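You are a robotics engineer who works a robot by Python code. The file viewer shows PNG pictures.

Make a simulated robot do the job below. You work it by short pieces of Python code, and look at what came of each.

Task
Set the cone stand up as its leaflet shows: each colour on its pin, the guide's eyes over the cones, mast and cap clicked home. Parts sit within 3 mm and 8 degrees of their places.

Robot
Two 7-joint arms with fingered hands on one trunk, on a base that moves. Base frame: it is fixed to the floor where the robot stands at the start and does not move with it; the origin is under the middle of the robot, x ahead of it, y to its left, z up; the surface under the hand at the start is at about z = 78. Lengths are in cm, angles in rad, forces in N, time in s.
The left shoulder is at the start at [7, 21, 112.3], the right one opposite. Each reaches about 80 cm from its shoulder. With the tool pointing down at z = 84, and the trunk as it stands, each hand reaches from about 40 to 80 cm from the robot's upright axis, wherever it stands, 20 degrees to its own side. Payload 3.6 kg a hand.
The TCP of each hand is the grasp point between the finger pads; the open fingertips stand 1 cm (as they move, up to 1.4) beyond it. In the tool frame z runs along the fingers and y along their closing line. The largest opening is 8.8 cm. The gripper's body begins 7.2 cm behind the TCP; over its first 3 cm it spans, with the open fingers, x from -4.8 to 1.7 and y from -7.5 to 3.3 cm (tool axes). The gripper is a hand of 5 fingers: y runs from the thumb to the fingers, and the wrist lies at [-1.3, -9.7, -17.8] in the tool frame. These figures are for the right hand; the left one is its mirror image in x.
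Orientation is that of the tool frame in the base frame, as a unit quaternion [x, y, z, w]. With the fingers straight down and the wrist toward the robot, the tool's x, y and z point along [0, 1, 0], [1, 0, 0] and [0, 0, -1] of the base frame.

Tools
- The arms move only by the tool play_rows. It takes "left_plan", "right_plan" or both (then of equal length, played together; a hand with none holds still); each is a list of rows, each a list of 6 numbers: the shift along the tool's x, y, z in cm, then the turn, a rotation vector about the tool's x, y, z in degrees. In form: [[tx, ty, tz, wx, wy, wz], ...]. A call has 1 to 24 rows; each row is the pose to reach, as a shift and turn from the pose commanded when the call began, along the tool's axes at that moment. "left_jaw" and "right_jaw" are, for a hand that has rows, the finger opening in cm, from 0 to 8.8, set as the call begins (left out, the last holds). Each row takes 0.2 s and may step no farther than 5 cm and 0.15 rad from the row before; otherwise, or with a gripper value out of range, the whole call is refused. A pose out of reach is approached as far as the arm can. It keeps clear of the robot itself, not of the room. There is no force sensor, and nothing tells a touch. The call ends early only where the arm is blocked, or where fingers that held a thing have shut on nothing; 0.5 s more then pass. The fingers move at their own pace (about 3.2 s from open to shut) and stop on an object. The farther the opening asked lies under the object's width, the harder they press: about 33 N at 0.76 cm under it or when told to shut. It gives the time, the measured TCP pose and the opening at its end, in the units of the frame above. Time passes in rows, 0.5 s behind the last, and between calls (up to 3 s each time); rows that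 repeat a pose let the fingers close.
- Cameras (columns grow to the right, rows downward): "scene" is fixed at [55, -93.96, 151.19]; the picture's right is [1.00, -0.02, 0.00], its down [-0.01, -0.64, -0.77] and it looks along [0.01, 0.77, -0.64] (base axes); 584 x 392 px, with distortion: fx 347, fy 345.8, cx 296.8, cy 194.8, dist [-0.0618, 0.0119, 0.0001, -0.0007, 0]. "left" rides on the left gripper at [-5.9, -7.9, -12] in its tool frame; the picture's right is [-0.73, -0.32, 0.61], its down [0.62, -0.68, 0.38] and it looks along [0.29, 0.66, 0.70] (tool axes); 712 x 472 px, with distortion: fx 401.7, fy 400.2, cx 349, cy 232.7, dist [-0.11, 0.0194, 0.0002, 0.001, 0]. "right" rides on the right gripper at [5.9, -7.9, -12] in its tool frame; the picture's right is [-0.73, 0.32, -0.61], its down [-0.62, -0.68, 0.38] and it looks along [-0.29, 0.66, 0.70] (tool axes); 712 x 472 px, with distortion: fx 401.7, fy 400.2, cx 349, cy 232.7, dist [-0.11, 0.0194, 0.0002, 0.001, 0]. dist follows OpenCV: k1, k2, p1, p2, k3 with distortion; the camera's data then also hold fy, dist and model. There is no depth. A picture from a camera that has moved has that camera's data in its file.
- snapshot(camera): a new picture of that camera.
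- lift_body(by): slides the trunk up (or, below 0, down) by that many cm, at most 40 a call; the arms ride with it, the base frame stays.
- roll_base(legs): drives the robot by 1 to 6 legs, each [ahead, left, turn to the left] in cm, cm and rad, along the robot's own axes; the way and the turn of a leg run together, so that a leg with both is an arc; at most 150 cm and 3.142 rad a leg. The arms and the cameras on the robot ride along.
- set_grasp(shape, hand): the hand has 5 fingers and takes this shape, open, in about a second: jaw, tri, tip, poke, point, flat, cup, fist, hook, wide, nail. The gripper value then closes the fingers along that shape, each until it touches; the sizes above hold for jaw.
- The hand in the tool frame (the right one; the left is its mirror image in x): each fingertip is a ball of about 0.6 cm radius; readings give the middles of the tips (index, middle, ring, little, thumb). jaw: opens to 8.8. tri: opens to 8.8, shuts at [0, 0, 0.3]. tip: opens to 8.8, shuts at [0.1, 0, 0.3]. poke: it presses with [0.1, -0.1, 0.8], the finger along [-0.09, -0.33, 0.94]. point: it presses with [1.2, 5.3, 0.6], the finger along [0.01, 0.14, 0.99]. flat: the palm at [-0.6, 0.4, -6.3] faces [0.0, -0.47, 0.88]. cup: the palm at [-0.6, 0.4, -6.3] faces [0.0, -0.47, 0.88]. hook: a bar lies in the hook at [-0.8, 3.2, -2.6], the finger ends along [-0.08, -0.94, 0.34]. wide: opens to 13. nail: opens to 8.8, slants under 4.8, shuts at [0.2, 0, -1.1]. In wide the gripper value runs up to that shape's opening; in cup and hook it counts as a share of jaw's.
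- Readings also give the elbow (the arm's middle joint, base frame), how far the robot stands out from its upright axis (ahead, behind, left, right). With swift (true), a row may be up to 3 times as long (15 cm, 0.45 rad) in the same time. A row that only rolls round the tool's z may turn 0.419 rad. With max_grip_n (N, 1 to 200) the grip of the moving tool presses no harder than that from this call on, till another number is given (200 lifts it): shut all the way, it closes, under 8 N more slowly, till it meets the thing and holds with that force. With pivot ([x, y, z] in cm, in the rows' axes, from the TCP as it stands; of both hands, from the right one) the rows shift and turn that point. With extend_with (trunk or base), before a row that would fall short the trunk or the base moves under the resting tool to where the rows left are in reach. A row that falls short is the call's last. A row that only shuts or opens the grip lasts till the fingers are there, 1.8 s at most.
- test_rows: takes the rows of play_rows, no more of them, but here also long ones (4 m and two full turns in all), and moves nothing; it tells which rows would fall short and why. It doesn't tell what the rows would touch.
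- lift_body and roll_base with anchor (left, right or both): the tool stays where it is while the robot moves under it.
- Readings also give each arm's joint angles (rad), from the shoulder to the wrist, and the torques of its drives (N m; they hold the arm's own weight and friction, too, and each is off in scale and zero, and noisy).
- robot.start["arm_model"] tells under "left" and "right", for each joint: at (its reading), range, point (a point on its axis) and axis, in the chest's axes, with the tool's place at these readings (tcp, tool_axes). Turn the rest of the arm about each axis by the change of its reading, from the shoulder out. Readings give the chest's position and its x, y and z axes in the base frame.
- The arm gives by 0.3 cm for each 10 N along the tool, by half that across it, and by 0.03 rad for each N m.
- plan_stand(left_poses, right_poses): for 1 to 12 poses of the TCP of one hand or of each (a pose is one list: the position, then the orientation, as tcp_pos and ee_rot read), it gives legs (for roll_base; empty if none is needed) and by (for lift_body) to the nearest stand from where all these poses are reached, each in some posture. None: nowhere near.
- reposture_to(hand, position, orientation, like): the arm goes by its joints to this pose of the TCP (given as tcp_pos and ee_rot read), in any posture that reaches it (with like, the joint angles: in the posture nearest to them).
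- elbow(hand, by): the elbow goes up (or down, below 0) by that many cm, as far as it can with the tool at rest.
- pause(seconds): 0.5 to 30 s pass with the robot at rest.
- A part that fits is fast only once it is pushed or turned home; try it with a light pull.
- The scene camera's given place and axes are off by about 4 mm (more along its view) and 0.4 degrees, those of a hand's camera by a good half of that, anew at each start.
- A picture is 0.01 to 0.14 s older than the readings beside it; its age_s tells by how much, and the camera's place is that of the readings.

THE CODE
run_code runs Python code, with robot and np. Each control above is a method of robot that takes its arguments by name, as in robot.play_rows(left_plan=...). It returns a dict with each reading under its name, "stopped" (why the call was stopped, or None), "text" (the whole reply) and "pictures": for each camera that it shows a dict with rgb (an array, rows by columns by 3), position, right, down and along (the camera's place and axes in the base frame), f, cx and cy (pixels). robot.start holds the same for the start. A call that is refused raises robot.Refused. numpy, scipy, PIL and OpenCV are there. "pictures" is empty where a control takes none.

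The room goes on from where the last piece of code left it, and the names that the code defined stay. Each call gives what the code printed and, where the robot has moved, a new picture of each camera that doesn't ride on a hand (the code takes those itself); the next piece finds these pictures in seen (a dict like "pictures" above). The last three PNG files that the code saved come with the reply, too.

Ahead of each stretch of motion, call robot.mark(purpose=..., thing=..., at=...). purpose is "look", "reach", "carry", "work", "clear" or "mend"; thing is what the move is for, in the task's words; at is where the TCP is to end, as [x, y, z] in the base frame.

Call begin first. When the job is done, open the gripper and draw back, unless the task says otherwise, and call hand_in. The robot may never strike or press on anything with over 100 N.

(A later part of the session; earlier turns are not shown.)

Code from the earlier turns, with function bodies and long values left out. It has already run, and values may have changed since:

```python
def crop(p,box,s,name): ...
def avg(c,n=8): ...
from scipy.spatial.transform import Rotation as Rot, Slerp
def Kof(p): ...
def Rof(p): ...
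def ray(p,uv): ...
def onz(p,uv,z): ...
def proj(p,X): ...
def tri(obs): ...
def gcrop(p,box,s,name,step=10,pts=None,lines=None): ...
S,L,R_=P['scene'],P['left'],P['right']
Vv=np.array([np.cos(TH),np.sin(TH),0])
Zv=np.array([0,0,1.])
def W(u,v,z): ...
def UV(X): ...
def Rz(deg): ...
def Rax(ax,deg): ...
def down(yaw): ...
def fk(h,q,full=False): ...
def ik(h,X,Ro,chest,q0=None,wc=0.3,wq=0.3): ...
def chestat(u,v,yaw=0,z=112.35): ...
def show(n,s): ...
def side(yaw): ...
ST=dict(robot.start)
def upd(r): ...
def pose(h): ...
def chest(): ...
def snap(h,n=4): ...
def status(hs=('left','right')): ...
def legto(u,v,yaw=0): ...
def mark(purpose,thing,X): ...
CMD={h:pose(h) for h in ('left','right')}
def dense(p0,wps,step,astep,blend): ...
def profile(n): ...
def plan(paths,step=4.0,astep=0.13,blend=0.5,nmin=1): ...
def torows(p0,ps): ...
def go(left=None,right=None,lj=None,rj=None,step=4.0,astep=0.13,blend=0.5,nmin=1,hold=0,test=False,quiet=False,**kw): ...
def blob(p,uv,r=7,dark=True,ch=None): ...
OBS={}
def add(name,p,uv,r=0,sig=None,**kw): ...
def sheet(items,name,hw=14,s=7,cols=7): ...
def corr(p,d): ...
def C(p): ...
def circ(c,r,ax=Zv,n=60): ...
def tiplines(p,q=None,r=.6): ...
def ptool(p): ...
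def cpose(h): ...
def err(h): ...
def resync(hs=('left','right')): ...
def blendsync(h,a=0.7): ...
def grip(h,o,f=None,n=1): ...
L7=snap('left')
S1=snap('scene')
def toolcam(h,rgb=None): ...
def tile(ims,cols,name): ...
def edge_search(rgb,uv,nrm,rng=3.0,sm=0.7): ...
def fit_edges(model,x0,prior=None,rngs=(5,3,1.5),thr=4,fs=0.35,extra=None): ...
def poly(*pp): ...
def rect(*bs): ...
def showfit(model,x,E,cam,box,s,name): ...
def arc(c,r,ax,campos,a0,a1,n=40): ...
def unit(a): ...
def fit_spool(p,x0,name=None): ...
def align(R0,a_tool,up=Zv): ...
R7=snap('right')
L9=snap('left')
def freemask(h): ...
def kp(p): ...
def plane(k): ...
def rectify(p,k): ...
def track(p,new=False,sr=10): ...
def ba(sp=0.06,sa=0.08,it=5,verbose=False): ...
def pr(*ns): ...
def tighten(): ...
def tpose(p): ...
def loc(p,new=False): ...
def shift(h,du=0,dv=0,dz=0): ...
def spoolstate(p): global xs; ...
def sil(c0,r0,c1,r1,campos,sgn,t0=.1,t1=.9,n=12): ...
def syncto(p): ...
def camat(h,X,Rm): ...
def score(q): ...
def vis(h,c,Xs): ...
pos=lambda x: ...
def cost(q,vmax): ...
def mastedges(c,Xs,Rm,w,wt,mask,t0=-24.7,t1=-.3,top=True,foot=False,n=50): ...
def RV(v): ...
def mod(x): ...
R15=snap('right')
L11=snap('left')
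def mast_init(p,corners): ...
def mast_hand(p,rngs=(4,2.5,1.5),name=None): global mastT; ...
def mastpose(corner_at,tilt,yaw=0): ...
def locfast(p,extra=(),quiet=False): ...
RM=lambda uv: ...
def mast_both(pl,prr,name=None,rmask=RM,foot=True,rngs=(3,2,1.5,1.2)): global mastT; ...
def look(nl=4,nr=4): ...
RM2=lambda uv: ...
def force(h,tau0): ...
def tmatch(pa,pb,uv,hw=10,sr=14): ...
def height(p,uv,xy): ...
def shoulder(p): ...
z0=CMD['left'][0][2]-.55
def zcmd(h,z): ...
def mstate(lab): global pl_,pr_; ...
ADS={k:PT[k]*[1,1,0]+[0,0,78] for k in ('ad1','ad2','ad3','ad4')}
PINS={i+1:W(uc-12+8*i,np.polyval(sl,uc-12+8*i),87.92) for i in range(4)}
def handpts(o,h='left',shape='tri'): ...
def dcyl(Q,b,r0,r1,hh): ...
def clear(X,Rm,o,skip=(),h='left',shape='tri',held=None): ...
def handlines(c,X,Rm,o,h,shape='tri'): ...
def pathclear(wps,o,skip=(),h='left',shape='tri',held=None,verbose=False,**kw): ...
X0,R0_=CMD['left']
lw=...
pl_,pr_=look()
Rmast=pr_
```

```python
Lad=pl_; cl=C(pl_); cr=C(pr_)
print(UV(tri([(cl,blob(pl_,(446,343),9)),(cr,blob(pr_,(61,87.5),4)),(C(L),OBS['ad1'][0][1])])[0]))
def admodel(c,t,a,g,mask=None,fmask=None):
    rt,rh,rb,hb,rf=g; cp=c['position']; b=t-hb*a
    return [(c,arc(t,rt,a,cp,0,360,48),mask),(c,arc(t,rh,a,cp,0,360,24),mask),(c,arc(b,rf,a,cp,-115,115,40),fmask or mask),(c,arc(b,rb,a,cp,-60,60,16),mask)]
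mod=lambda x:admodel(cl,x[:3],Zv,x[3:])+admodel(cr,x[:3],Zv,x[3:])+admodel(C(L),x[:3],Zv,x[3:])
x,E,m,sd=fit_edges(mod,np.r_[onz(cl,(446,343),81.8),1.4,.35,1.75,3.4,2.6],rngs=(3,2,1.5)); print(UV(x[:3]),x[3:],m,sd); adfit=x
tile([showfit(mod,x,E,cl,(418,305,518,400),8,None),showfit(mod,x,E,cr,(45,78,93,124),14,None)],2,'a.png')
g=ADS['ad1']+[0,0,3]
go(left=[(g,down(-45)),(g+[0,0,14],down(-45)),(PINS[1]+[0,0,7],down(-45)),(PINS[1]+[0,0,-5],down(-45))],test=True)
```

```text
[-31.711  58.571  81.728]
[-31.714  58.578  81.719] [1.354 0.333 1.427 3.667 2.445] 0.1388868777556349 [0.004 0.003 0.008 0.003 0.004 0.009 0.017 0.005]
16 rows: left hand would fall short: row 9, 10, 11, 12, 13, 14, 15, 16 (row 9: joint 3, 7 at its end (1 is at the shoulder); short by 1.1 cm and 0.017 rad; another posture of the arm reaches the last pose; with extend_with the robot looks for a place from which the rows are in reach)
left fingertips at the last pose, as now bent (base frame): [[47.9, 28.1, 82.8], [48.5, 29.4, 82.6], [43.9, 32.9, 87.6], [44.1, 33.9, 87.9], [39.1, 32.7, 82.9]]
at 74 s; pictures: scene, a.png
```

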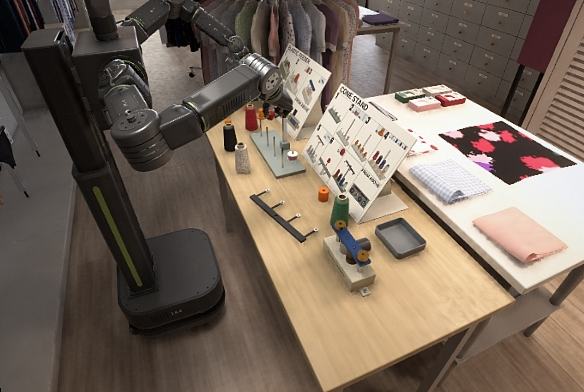

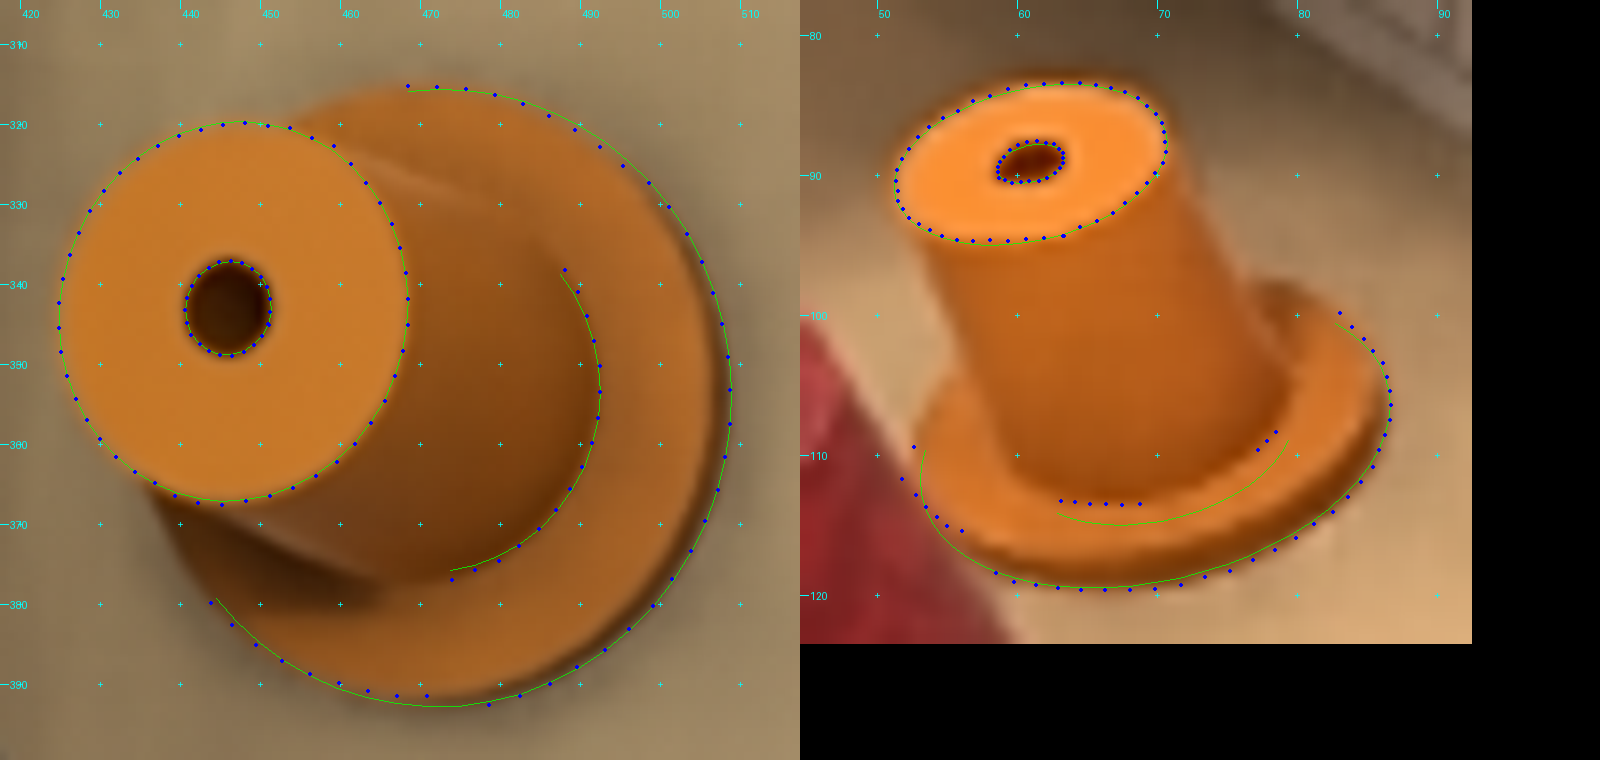

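```python
q0=np.array(ST['left_joint angles']); cp,cR=chest()
opts=[]
for tgt in [(ADS['ad1']+W(0,-1,11),down(-45)),(ADS['ad1']+W(0,-1,11),down(-35))]:
  for qs in ([1.9,.85,-2.35,1.66,2.1,-.4,-.4],[1.5,.9,-1.9,1.66,1.7,-.5,0],[1.1,.9,-1.5,1.66,1.2,-.6,.4]):
    s=ik('left',*tgt,chest(),np.array(qs),wc=.05,wq=1); show('',s); res=[]
    for t in np.linspace(0,1,9):
        x,r=fk('left',q0+(s['q']-q0)*t); res.append((clear(cR@x+cp,cR@r,8.8),np.round(UV(cR@x+cp)).tolist()))
    print('   ',min(res),res[4]); opts.append((tgt,s['q']))
```

```text
q [ 1.88  0.89 -2.36  1.62  2.05 -0.4  -0.41] err 0.00 0.0 marg 0.21 elb [-51.  29. 121.] wr [-39.  52. 107.]
    ((3.6, 'leafL'), [-33.0, 62.0, 91.0]) ((4.5, 'leafL'), [-31.0, 64.0, 94.0])
 q [ 1.56  1.01 -1.87  1.62  1.72 -0.62 -0.27] err 0.00 0.0 marg 0.69 elb [-53.  27. 116.] wr [-39.  52. 107.]
    ((2.7, 'leafL'), [-33.0, 64.0, 92.0]) ((3.7, 'leafL'), [-30.0, 65.0, 95.0])
 q [ 1.21  1.02 -1.4   1.62  1.53 -0.82 -0.25] err 0.00 0.0 marg 0.60 elb [-53.  26. 111.] wr [-39.  52. 107.]
    ((2.0, 'leafL'), [-32.0, 65.0, 92.0]) ((3.1, 'leafL'), [-28.0, 67.0, 96.0])
 q [ 2.01  0.81 -2.57  1.7   1.8  -0.25  0.07] err 0.00 0.0 marg 0.00 elb [-50.  30. 124.] wr [-38.  50. 107.]
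    ((4.8, 'leafL'), [-31.0, 61.0, 92.0]) ((6.0, 'leafL'), [-29.0, 62.0, 94.0])
 q [ 1.6   1.01 -1.93  1.7   1.47 -0.59  0.12] err 0.00 0.0 marg 0.63 elb [-53.  27. 116.] wr [-38.  50. 107.]
    ((3.5, 'leafL'), [-32.0, 63.0, 92.0]) ((4.6, 'leafL'), [-29.0, 64.0, 95.0])
 q [ 1.25  1.04 -1.46  1.7   1.34 -0.78  0.07] err 0.00 0.0 marg 0.63 elb [-54.  26. 112.] wr [-38.  50. 107.]
    ((2.7, 'leafL'), [-31.0, 64.0, 92.0]) ((4.1, 'leafL'), [-27.0, 66.0, 96.0])
at 74 s; pictures: none, as the robot has not moved
```

```python
tgt=(ADS['ad1']+W(0,-2.5,11.5),down(-45)); s=ik('left',*tgt,chest(),opts[0][1],wc=.05,wq=1)
def repost(h,tgt,q):
    r=upd(robot.reposture_to(hand=h,position=[float(x) for x in tgt[0]],orientation=[float(x) for x in Rot.from_matrix(tgt[1]).as_quat()],like=[float(x) for x in q])); CMD[h]=tgt; status((h,))
repost('left',tgt,s['q'])
pl_,pr_=look(); print('tool-cmd',UV(tpose(pl_)[0]-CMD['left'][0]))
ADS['ad1']=adfit[:3]*[1,1,0]+[0,0,78]; g=ADS['ad1']+[0,0,2.9]
go(left=[(g,down(-45)),(g+[0,0,14],down(-45)),(PINS[1]+[0,0,7],down(-45)),(PINS[1]+[0,0,-5],down(-45)),(PINS[1]+[0,0,9],down(-45)),(PINS[4]+[0,0,9],down(-45)),(PINS[4]+[0,0,-5],down(-45))],test=True)
```

```text
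t 78.2 stopped None chest [ -7.866   1.925 116.66 ]
left uvz [-31.632  56.037  89.65 ] open 8.67 q [ 1.88  0.96 -2.3   1.72  1.86 -0.45 -0.25] elb [-53.  28. 121.]
left n 23 [ 0.093 -0.026 -0.036  0.027 -0.112  0.081] res 0.09
right n 47 [-0.019 -0.    -0.024  0.046 -0.03   0.005] res 0.03
tool-cmd [0.03  0.011 0.025]
29 rows: every row is in reach
left fingertips at the last pose, as now bent (base frame): [[56.9, 5.7, 82.7], [57.5, 6.9, 82.5], [52.9, 10.4, 87.5], [53.2, 11.3, 88.0], [48.0, 10.3, 82.8]]
at 78 s; pictures: scene
```

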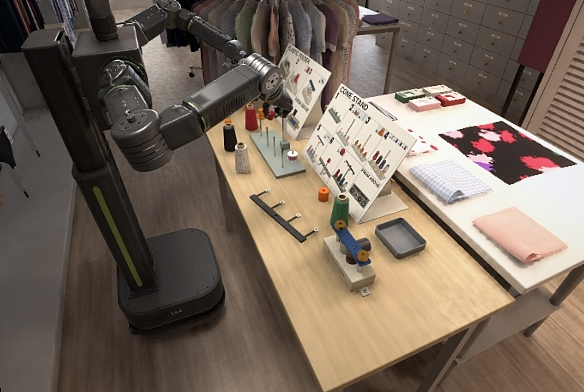

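```python
g=ADS['ad1']+[0,0,2.95]
go(left=[(g+[0,0,4.5],down(-45)),(g,down(-45))],lj=4.3,step=2,quiet=True)
La,_=look(); X,Rm=tpose(La); print('tool-cmd',UV(X-CMD['left'][0]),'ad in tool',Rm.T@(adfit[:3]-X),ST['left_opening'],ST['left_fingertips'])
grip('left',0,12)
Lb=snap('left')
tile([gcrop(p,(310,220,490,400),4,None,10) for p in (La,Lb)],2,'a.png')
```

```text
left n 2 [ 0.116 -0.127 -0.002  0.056  0.057  0.032] res 0.04
right n 47 [-0.017 -0.005 -0.02   0.039 -0.029  0.008] res 0.04
tool-cmd [ 0.082 -0.048  0.027] ad in tool [ 0.096 -0.026 -0.741] 4.21 [[-0.72, 2.72, 0.39], [0.69, 2.72, 0.35], [2.14, -0.61, -4.58], [3.14, -0.69, -5.24], [-0.05, -2.77, 0.25]]
left t 81.9 open 1.85 [[-0.7, 1.44, 0.36], [0.73, 1.6, 0.4], [2.14, -0.61, -5.09], [3.06, -0.66, -5.64], [-0.05, -1.78, 0.28]] None
at 82 s; pictures: scene, a.png
```

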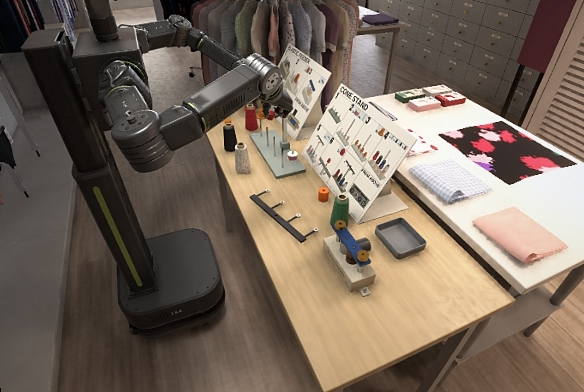

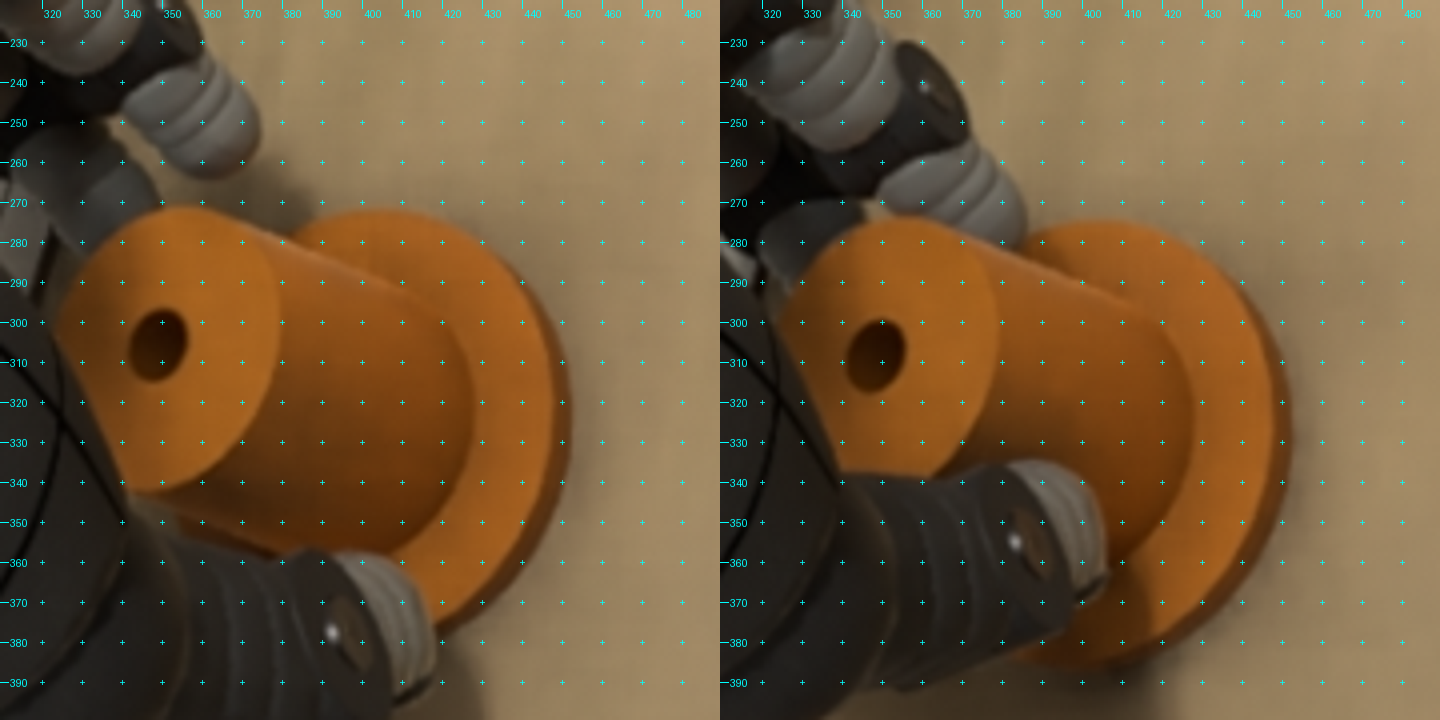

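```python
def admodel(c,t,a,g,mask=None,top=True):
    rt,rh,h1,h2,rf=g; cp=c['position']; o=[(c,arc(t,rt,a,cp,0,360,48),mask),(c,arc(t,rh,a,cp,0,360,24),mask)] if top else []
    return o+[(c,arc(t-h2*a,rf,a,cp,-80,80,30),mask),(c,arc(t-h1*a,rf,a,cp,92,112,5),mask),(c,arc(t-h1*a,rf,a,cp,-112,-92,5),mask),(c,arc(t-h1*a,rf,a,cp,-35,35,10),mask)]
ca=C(La); MA=poly([(325,255),(470,255),(470,400),(422,400),(420,360),(345,350),(325,295)])
mod=lambda x:admodel(C(Lad),x[:3],Zv,x[3:8])+admodel(C(Rmast),x[:3],Zv,x[3:8])+admodel(ca,x[:3]+x[8:],Zv,x[3:8],MA)
x,E,m,sd=fit_edges(mod,np.r_[adfit[:3],1.354,.335,3.35,3.72,2.45,0,0,0],rngs=(2,1.5,1)); print(UV(x[:3]),x[3:],m); ADG=x[3:8]; ADH=ADG[3]
AMASK=poly([(327,250),(475,250),(475,410),(412,410),(412,350),(398,328),(340,332),(326,292)])
def ad_hand(p):
    c=toolcam('left',p['rgb']); t0=onz(c,blob(p,(349,308),18),-.76)
    mod=lambda x:admodel(c,x[:3],unit([x[3],x[4],-1]),ADG,AMASK)
    x,E,m,sd=fit_edges(mod,np.r_[t0,0,0],prior=[.3,.3,.2,.1,.1],rngs=(3,2,1.2)); print('adapter in hand',x,'res %.2f'%m)
    return x[:3],unit([x[3],x[4],-1])
def ad_both(pl,prr,k,name='a.png'):
    t,a=ad_hand(pl); X,Rm=tpose(pl); t=X+Rm@t; a=Rm@a; cl,cr=C(pl),C(prr)
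    print(' one cam: bottom-pin',UV(t-ADH*a-PINS[k]),'axis',UV(a))
    mod=lambda x:admodel(cl,t+x[:3],unit(a+[x[3],x[4],0]),ADG,AMASK)+admodel(cr,t+x[:3],unit(a+[x[3],x[4],0]),ADG,None,False)
    x,E,m,sd=fit_edges(mod,np.zeros(5),prior=[.3,.3,.3,.1,.1],rngs=(2,1.2))
    u,v=proj(cr,t-2*a)[0].astype(int)
    if name: tile([showfit(mod,x,E,cl,(310,230,490,410),4,None),showfit(mod,x,E,cr,(u-60,v-60,u+60,v+60),6,None)],2,name)
    t2=t+x[:3]; a2=unit(a+[x[3],x[4],0]); print(' both: bottom-pin',UV(t2-ADH*a2-PINS[k]),'axis',UV(a2),'res %.2f'%m,'tool-cmd',UV(X-CMD['left'][0]))
    return t2-ADH*a2,a2
HELD_AD=np.array([[2*np.cos(t),2*np.sin(t),2.7,.5] for t in np.linspace(0,6.28,12)])
def carry_ad(k,p,yaw,via=()):
    t,a=ad_hand(p); Rs=align(down(yaw),a); bot=t-ADH*a; X0,R0=CMD['left']
    lw=[(np.r_[X0[:2],92.5],R0)]+[(v,Rs) for v in via]+[(PINS[k]+[0,0,4]-Rs@bot,Rs),(PINS[k]+[0,0,.5]-Rs@bot,Rs)]
    return lw
del ADS['ad1']; lw=carry_ad(1,Lb,-45,[W(-26,56,96)]); pathclear(lw,2,('pin1',),held=HELD_AD,verbose=True)
mark('carry','adapter',PINS[1]+[0,0,-5.3])
go(left=lw,step=3.5)
pl_,pr_=look(); b,a=ad_both(pl_,pr_,1)
```

```text
[-31.719  58.57   81.734] [ 1.353  0.341  3.315  3.793  2.395 -0.029  0.024  0.083] 0.10905821894290676
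adapter in hand [ 0.139 -0.19  -0.901  0.     0.006] res 0.07
[(2.6, 'leafL'), (3.0, 'leafL'), (3.6, 'leafL'), (4.1, 'leafL'), (4.7, 'leafL'), (5.2, 'leafL'), (5.8, 'leafL'), (6.3, 'leafL'), (6.9, 'leafL'), (7.5, 'leafL'), (7.3, 'red'), (6.9, 'red'), (6.3, 'red'), (5.7, 'red'), (5.2, 'red'), (4.7, 'red'), (4.3, 'red'), (4.0, 'red'), (3.8, 'red'), (3.6, 'red'), (3.5, 'red'), (3.4, 'red'), (3.3, 'red'), (3.3, 'red'), (3.4, 'red'), (3.5, 'red'), (3.9, 'red'), (4.4, 'red'), (5.0, 'red'), (5.6, 'red'), (6.0, 'red'), (6.0, 'pin2'), (5.4, 'pin2'), (5.1, 'pin2'), (5.0, 'pin2')]
clearance (2.6, 'leafL', [-31.7, 58.6, 80.9])
t 85.3 stopped None chest [ -7.901   1.971 116.69 ]
left uvz [-11.935  51.847  91.32 ] open 1.84 q [ 1.83  0.58 -2.14  1.93  1.08 -0.58  0.87] elb [-44.  35. 122.]
  left meas-cmd [ 0.058 -0.069  0.007] deg [0.129 0.076 0.045]
left n 19 [ 0.025 -0.096  0.043  0.025  0.002  0.08 ] res 0.05
right n 48 [ 0.041  0.03  -0.038 -0.026  0.002  0.086] res 0.02
adapter in hand [ 0.151 -0.215 -0.868  0.01   0.003] res 0.07
 one cam: bottom-pin [ 0.181 -0.058  0.367] axis [-0.009  0.003  1.   ]
 both: bottom-pin [ 0.183 -0.058  0.361] axis [-0.009  0.004  1.   ] res 0.07 tool-cmd [ 0.173 -0.035 -0.1  ]
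at 85 s; pictures: scene, a.png
```

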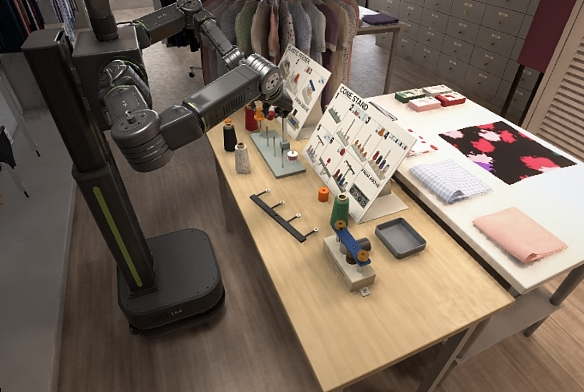

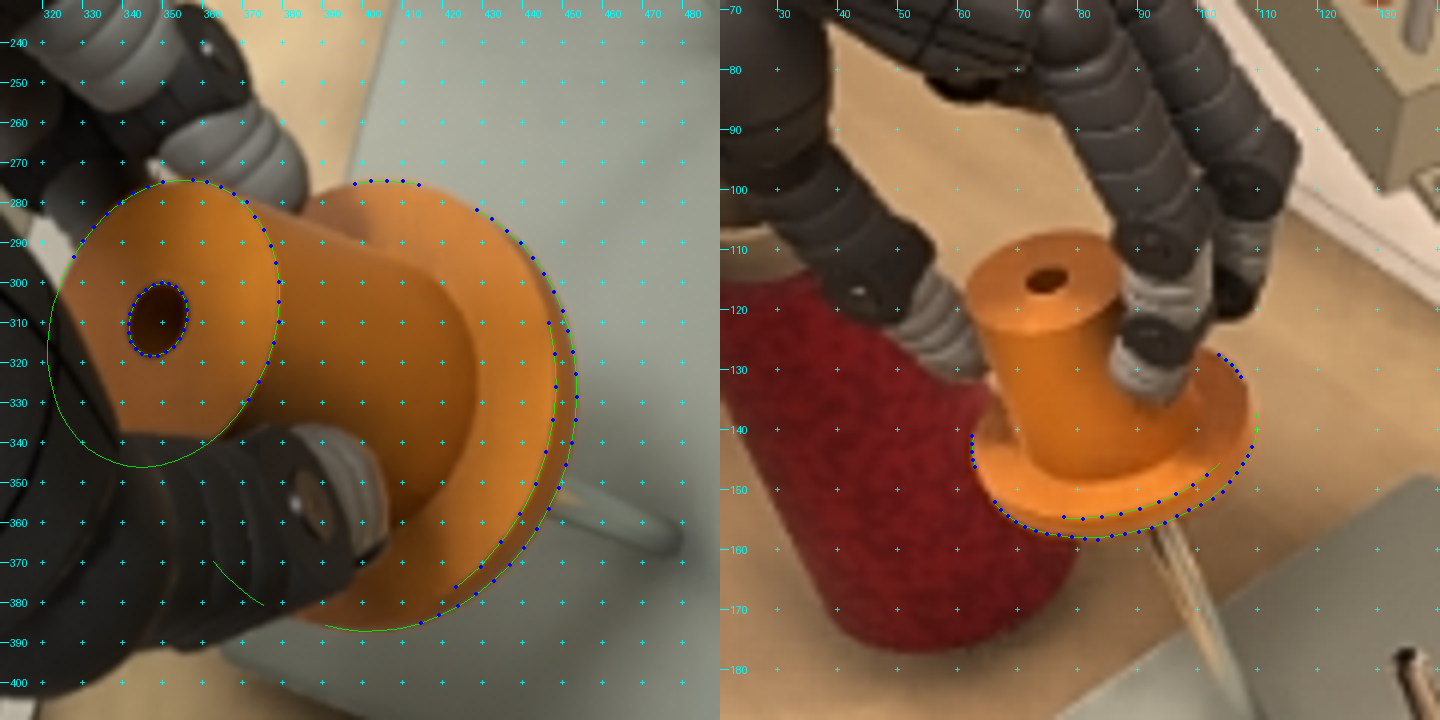

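```python
def pinlines(c,k):
    t=PINS[k]; b=t-[0,0,8.3]; return [proj(c,circ(t,.2)),proj(c,circ(b,.3)),proj(c,sil(b,.3,t,.3,c['position'],1,0,1)),proj(c,sil(b,.3,t,.3,c['position'],-1,0,1))]
ims=[]
for p,k,dz in [(pl_,1,-8),(pl_,2,0),(pl_,3,0),(pl_,4,0),(Rmast,1,-1),(Rmast,2,-1),(Rmast,3,-1),(Rmast,4,-1),(Lad,1,-8),(L,1,-1),(L,2,-1),(R7,3,0)]:
    c=C(p); u,v=proj(c,PINS[k]+[0,0,dz])[0].astype(int); ims.append(gcrop(p,(u-16,v-16,u+16,v+16),11,None,lines=pinlines(c,k)))
tile(ims,4,'a.png')
```

```text
at 85 s; pictures: a.png
```

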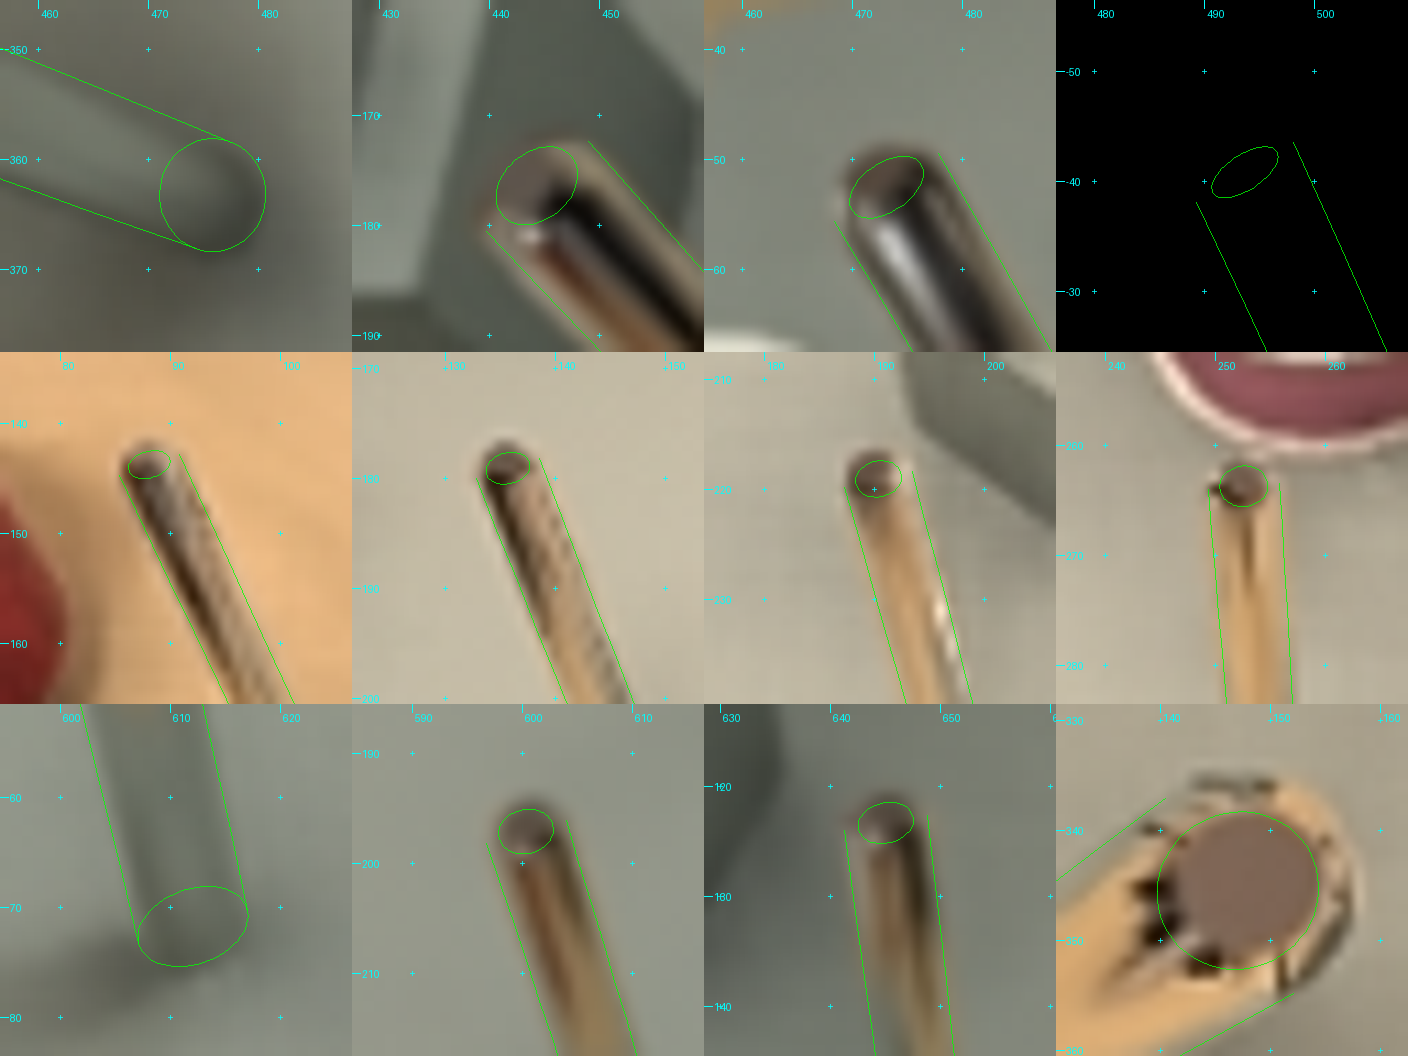

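```python
for k in PINS: PINS[k][2]=88.0
def feed(k,b,depth=.5):
    d=UV(PINS[k]-b)
    go(left=[shift('left',d[0],d[1],min(d[2]+.2,0)),shift('left',d[0],d[1],d[2]-depth)],step=.35,blend=.2,quiet=True)
feed(1,b)
pl_,pr_=look(); b,a=ad_both(pl_,pr_,1)
```

```text
left n 16 [ 0.016 -0.021  0.06  -0.002  0.003  0.021] res 0.05
right n 48 [ 0.041  0.02  -0.034 -0.025  0.001  0.082] res 0.02
adapter in hand [ 0.162 -0.213 -0.865  0.02   0.005] res 0.06
 one cam: bottom-pin [-0.025  0.067 -0.381] axis [-0.014  0.012  1.   ]
 both: bottom-pin [-0.018  0.074 -0.407] axis [-0.015  0.015  1.   ] res 0.07 tool-cmd [0.135 0.055 0.016]
at 87 s; pictures: scene, a.png
```

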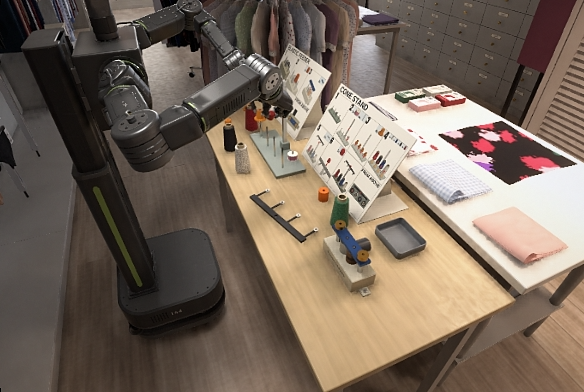

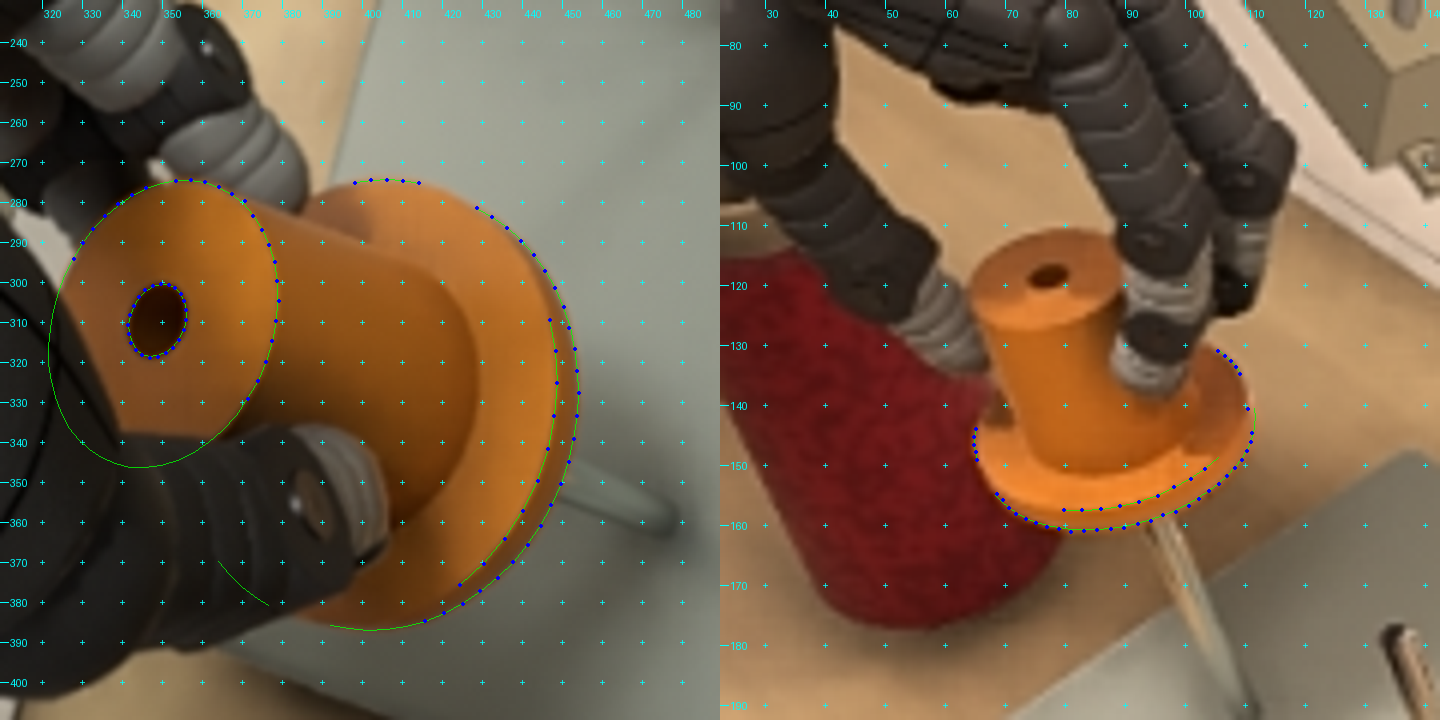

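```python
def slide(k,b,a):
    d=UV(PINS[k]-(b+2.6*a)); dz=79.66-b[2]
    go(left=[shift('left',d[0],d[1],-1),shift('left',d[0],d[1],dz)],step=1.5,blend=.2,quiet=True)
    p,q=look(); print('stopped',ST['stopped'],'tool-cmd',UV(tpose(p)[0]-CMD['left'][0])); return p,q
def seated(q,k):
    cr=C(q); t=np.r_[PINS[k][:2],79.62+ADH]
    mod=lambda x:admodel(cr,t+x,Zv,ADG,None,False)
    x,E,m,sd=fit_edges(mod,np.zeros(3),prior=[.01,.01,1],rngs=(3,2,1.2)); print('adapter',k,'off its seat by',UV(x),'res %.2f'%m)
    u,v=proj(cr,t)[0].astype(int); return showfit(mod,x,E,cr,(u-60,v-60,u+60,v+60),6,None)
p,q=slide(1,b,a)
tile([gcrop(p,(280,210,490,420),3.4,None),seated(q,1)],2,'a.png')
```

```text
left n 5 [-0.049 -0.063  0.04   0.038 -0.052 -0.038] res 0.04
right n 48 [ 0.038  0.012 -0.037 -0.037  0.012  0.087] res 0.02
stopped None tool-cmd [ 0.211  0.043 -0.043]
adapter 1 off its seat by [0.002 0.008 0.055] res 0.08
at 89 s; pictures: scene, a.png
```

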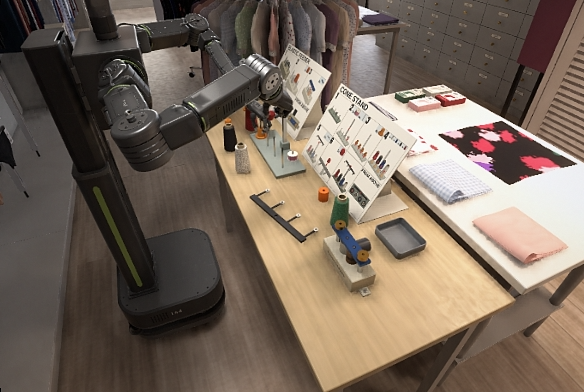

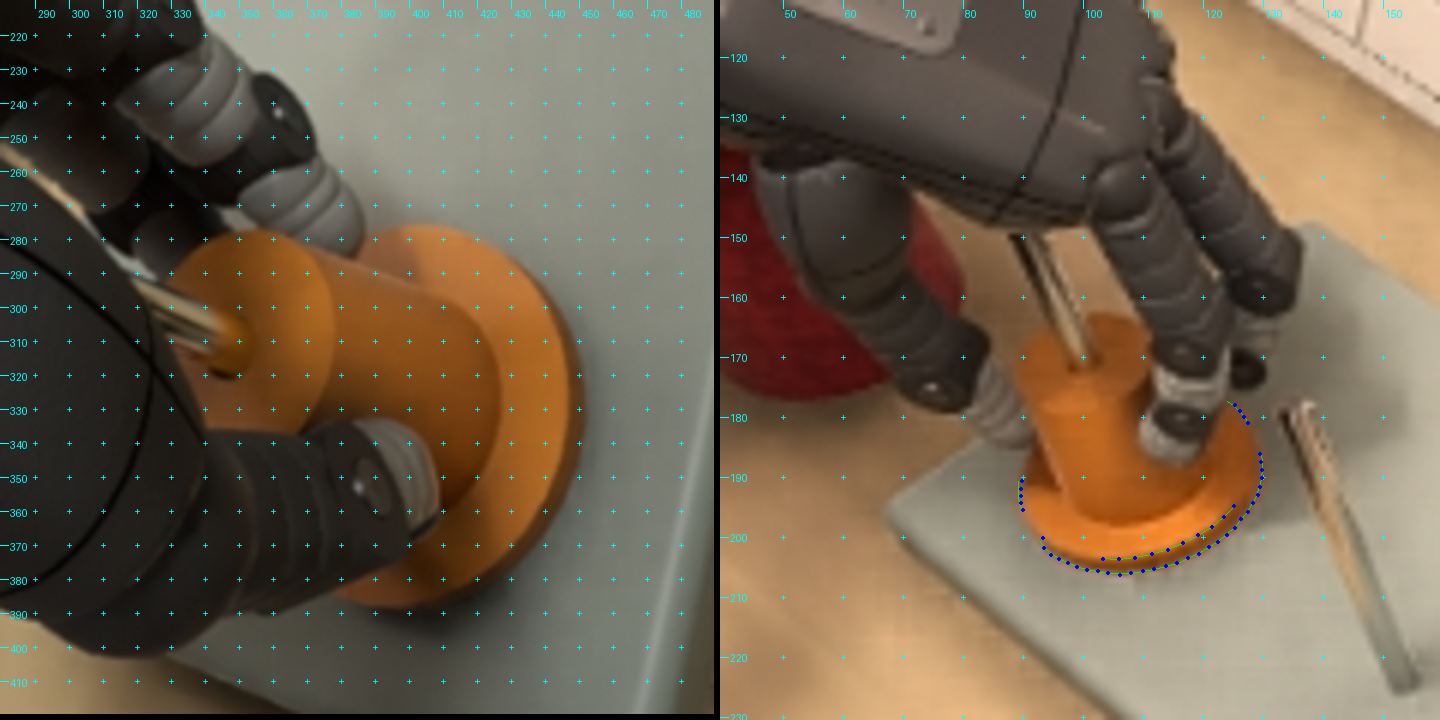

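```python
CMD['left']=(CMD['left'][0]+W(.14,.02,-.03),CMD['left'][1])
def to_adapter(name,yaw,via=(),k=None):
    X0,R0=CMD['left']; g=ADS[name]+[0,0,2.97]
    lw=[(np.r_[X0[:2],92],R0)]+[(v,down(yaw)) for v in via]+[(np.r_[g[:2],92],down(yaw)),(g,down(yaw))]
    cl=pathclear(lw,4.2,(name,'pin%d'%k),verbose=True); r=go(left=lw,test=True)
    return lw if cl>.3 and 'every row' in r['text'] else None
def check_ad(name):
    p,q=look(); c=C(p); t=ADS[name]+[0,0,3.79]
    mod=lambda x:admodel(c,t+x,Zv,ADG,MA)
    x,E,m,sd=fit_edges(mod,onz(c,blob(p,proj(c,t)[0],18),t[2])-t,prior=[1,1,.1],rngs=(3,2,1.2)); X,Rm=tpose(p)
    print('adapter in tool',Rm.T@(t+x-X),'res %.2f'%m,'tool-cmd',UV(X-CMD['left'][0])); return p,q,Rm.T@(t+x-X)
lw=to_adapter('ad2',-45,[W(-20,46,95)],1)
mark('clear','adapter',lw[0][0]); grip('left',4.2)
mark('reach','adapter',lw[-1][0]); go(left=lw,step=3.5)
p,q,d=check_ad('ad2')
tile([gcrop(p,(280,210,490,420),3.4,None),seated(q,1)],2,'a.png')
```

```text
[(3.2, 'pin2'), (3.2, 'pin2'), (3.2, 'pin2'), (3.5, 'pin2'), (3.9, 'pin2'), (4.4, 'pin2'), (4.9, 'pin2'), (5.4, 'pin2'), (5.9, 'red'), (5.7, 'red'), (5.4, 'red'), (5.3, 'red'), (5.2, 'red'), (5.4, 'red'), (5.6, 'red'), (5.6, 'red'), (5.3, 'red'), (5.1, 'red'), (4.8, 'red'), (4.5, 'red'), (4.4, 'red'), (4.4, 'red'), (4.5, 'red'), (4.8, 'red'), (4.8, 'red'), (4.6, 'red'), (4.3, 'red'), (4.0, 'red'), (3.7, 'red'), (3.4, 'red'), (3.3, 'red'), (3.2, 'red'), (3.1, 'red'), (3.0, 'red'), (2.9, 'blue')]
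clearance (2.9, 'blue', [-27.6, 41.9, 81.0])
12 rows: every row is in reach
left fingertips at the last pose, as now bent (base frame): [[29.5, 40.0, 80.7], [30.5, 41.4, 80.7], [29.1, 43.4, 86.5], [29.5, 44.3, 86.9], [27.0, 41.9, 80.7]]
left t 90.4 open 4.19 [[-0.83, 2.69, 0.32], [0.82, 2.69, 0.31], [2.01, -0.62, -4.69], [3.06, -0.58, -5.35], [0.04, -2.86, 0.33]] None
t 93.8 stopped None chest [ -8.013   1.962 116.63 ]
left uvz [-27.88   41.801  81.11 ] open 4.19 q [ 1.47  1.2  -2.12  2.17  0.72 -0.48  0.62] elb [-57.  22. 114.]
  left meas-cmd [-0.256 -0.125  0.14 ] deg [ 0.046 -0.224  0.14 ]
left n 18 [-0.076 -0.116 -0.008  0.077 -0.034  0.049] res 0.07
right n 48 [-0.011  0.121  0.101 -0.028  0.007 -0.095] res 0.04
adapter in tool [ 0.089  0.142 -0.729] res 0.07 tool-cmd [-0.08  -0.084  0.017]
adapter 1 off its seat by [-0.     0.002  0.019] res 0.08
at 94 s; pictures: scene, a.png
```

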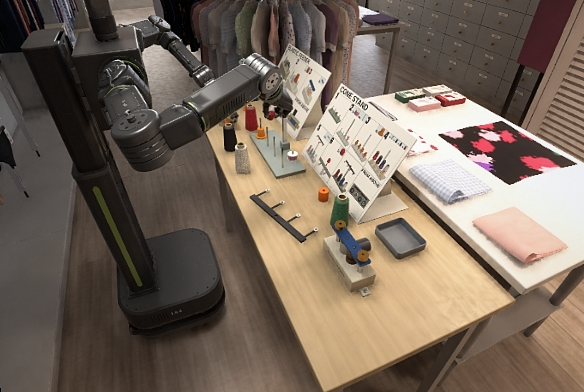

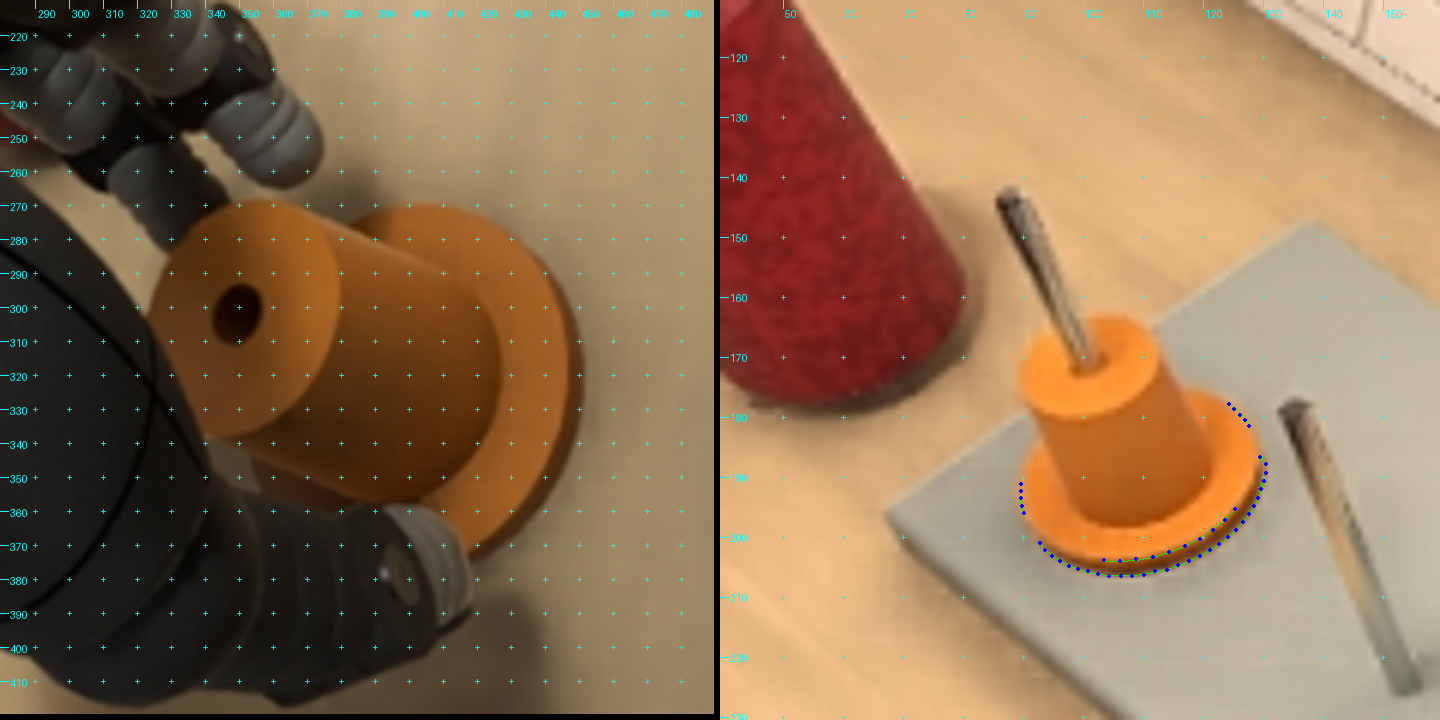

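```python
def close_on(d,f=12):
    X0,R0=CMD['left']; e=np.array([d[0],d[1]+.1,0])
    if np.linalg.norm(e)<.15: grip('left',0,f)
    else: go(left=[(X0+R0@e,R0)],lj=0,hold=4,max_grip_n=f,quiet=True); print(ST['left_opening'],ST['left_fingertips'])
    return snap('left')
Lb=close_on(d)
del ADS['ad2']; lw=carry_ad(2,Lb,-56,[W(-23,43.5,96),W(-10,48.5,96)]); cl=pathclear(lw,2,('pin2',),held=HELD_AD,verbose=True); r=go(left=lw+[(lw[-1][0]-[0,0,9],lw[-1][1])],test=True)
if cl>.8 and 'every row' in r['text']:
    mark('carry','adapter',PINS[2]+[0,0,-5.3]); go(left=lw,step=3.5)
    pl_,pr_=look(); b,a=ad_both(pl_,pr_,2); gcrop(pr_,(0,0,356,300),3,'b.png',0)
```

```text
2.03 [[-0.83, 1.52, 0.3], [0.75, 1.54, 0.32], [2.14, -0.56, -4.87], [3.07, -0.72, -5.39], [0.12, -1.71, 0.17]]
adapter in hand [-0.006 -0.133 -0.79   0.01   0.009] res 0.07
[(2.9, 'blue'), (3.3, 'red'), (3.4, 'red'), (3.5, 'red'), (3.6, 'red'), (3.8, 'red'), (4.3, 'red'), (5.0, 'red'), (5.5, 'red'), (5.5, 'red'), (5.2, 'red'), (4.9, 'red'), (4.8, 'red'), (4.8, 'red'), (4.7, 'red'), (4.7, 'red'), (4.7, 'red'), (4.7, 'red'), (4.9, 'red'), (5.2, 'red'), (5.6, 'red'), (5.8, 'pin1'), (5.5, 'pin1'), (5.1, 'pin1'), (5.0, 'pin1'), (4.9, 'pin1'), (5.0, 'pin1'), (5.0, 'pin1'), (4.0, 'mast'), (3.0, 'mast'), (2.2, 'mast'), (1.6, 'mast'), (1.4, 'mast'), (1.2, 'mast'), (1.2, 'mast')]
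clearance (1.2, 'mast', [-4.1, 52.0, 91.5])
15 rows: every row is in reach
left fingertips at the last pose, as now bent (base frame): [[47.5, 21.7, 82.2], [48.5, 22.9, 82.3], [47.3, 25.2, 87.4], [47.8, 26.0, 88.0], [45.3, 24.1, 82.3]]
t 99.4 stopped None chest [ -7.851   1.908 116.54 ]
left uvz [-4.176 52.064 91.53 ] open 1.93 q [ 1.68  0.42 -1.93  1.78  1.23 -0.65  0.58] elb [-39.  37. 119.]
  left meas-cmd [-0.055  0.065  0.025] deg [-0.066  0.092  0.25 ]
left n 36 [ 0.212 -0.272 -0.037 -0.138  0.013  0.077] res 0.08
right n 48 [ 0.074 -0.059 -0.102 -0.165 -0.002  0.042] res 0.02
adapter in hand [-0.048 -0.145 -0.766 -0.     0.014] res 0.07
 one cam: bottom-pin [ 0.006 -0.122  0.501] axis [ 0.012 -0.007  1.   ]
 both: bottom-pin [ 0.014 -0.107  0.471] axis [ 0.013 -0.005  1.   ] res 0.09 tool-cmd [ 0.035 -0.105  0.026]
at 99 s; pictures: scene, a.png, b.png
```

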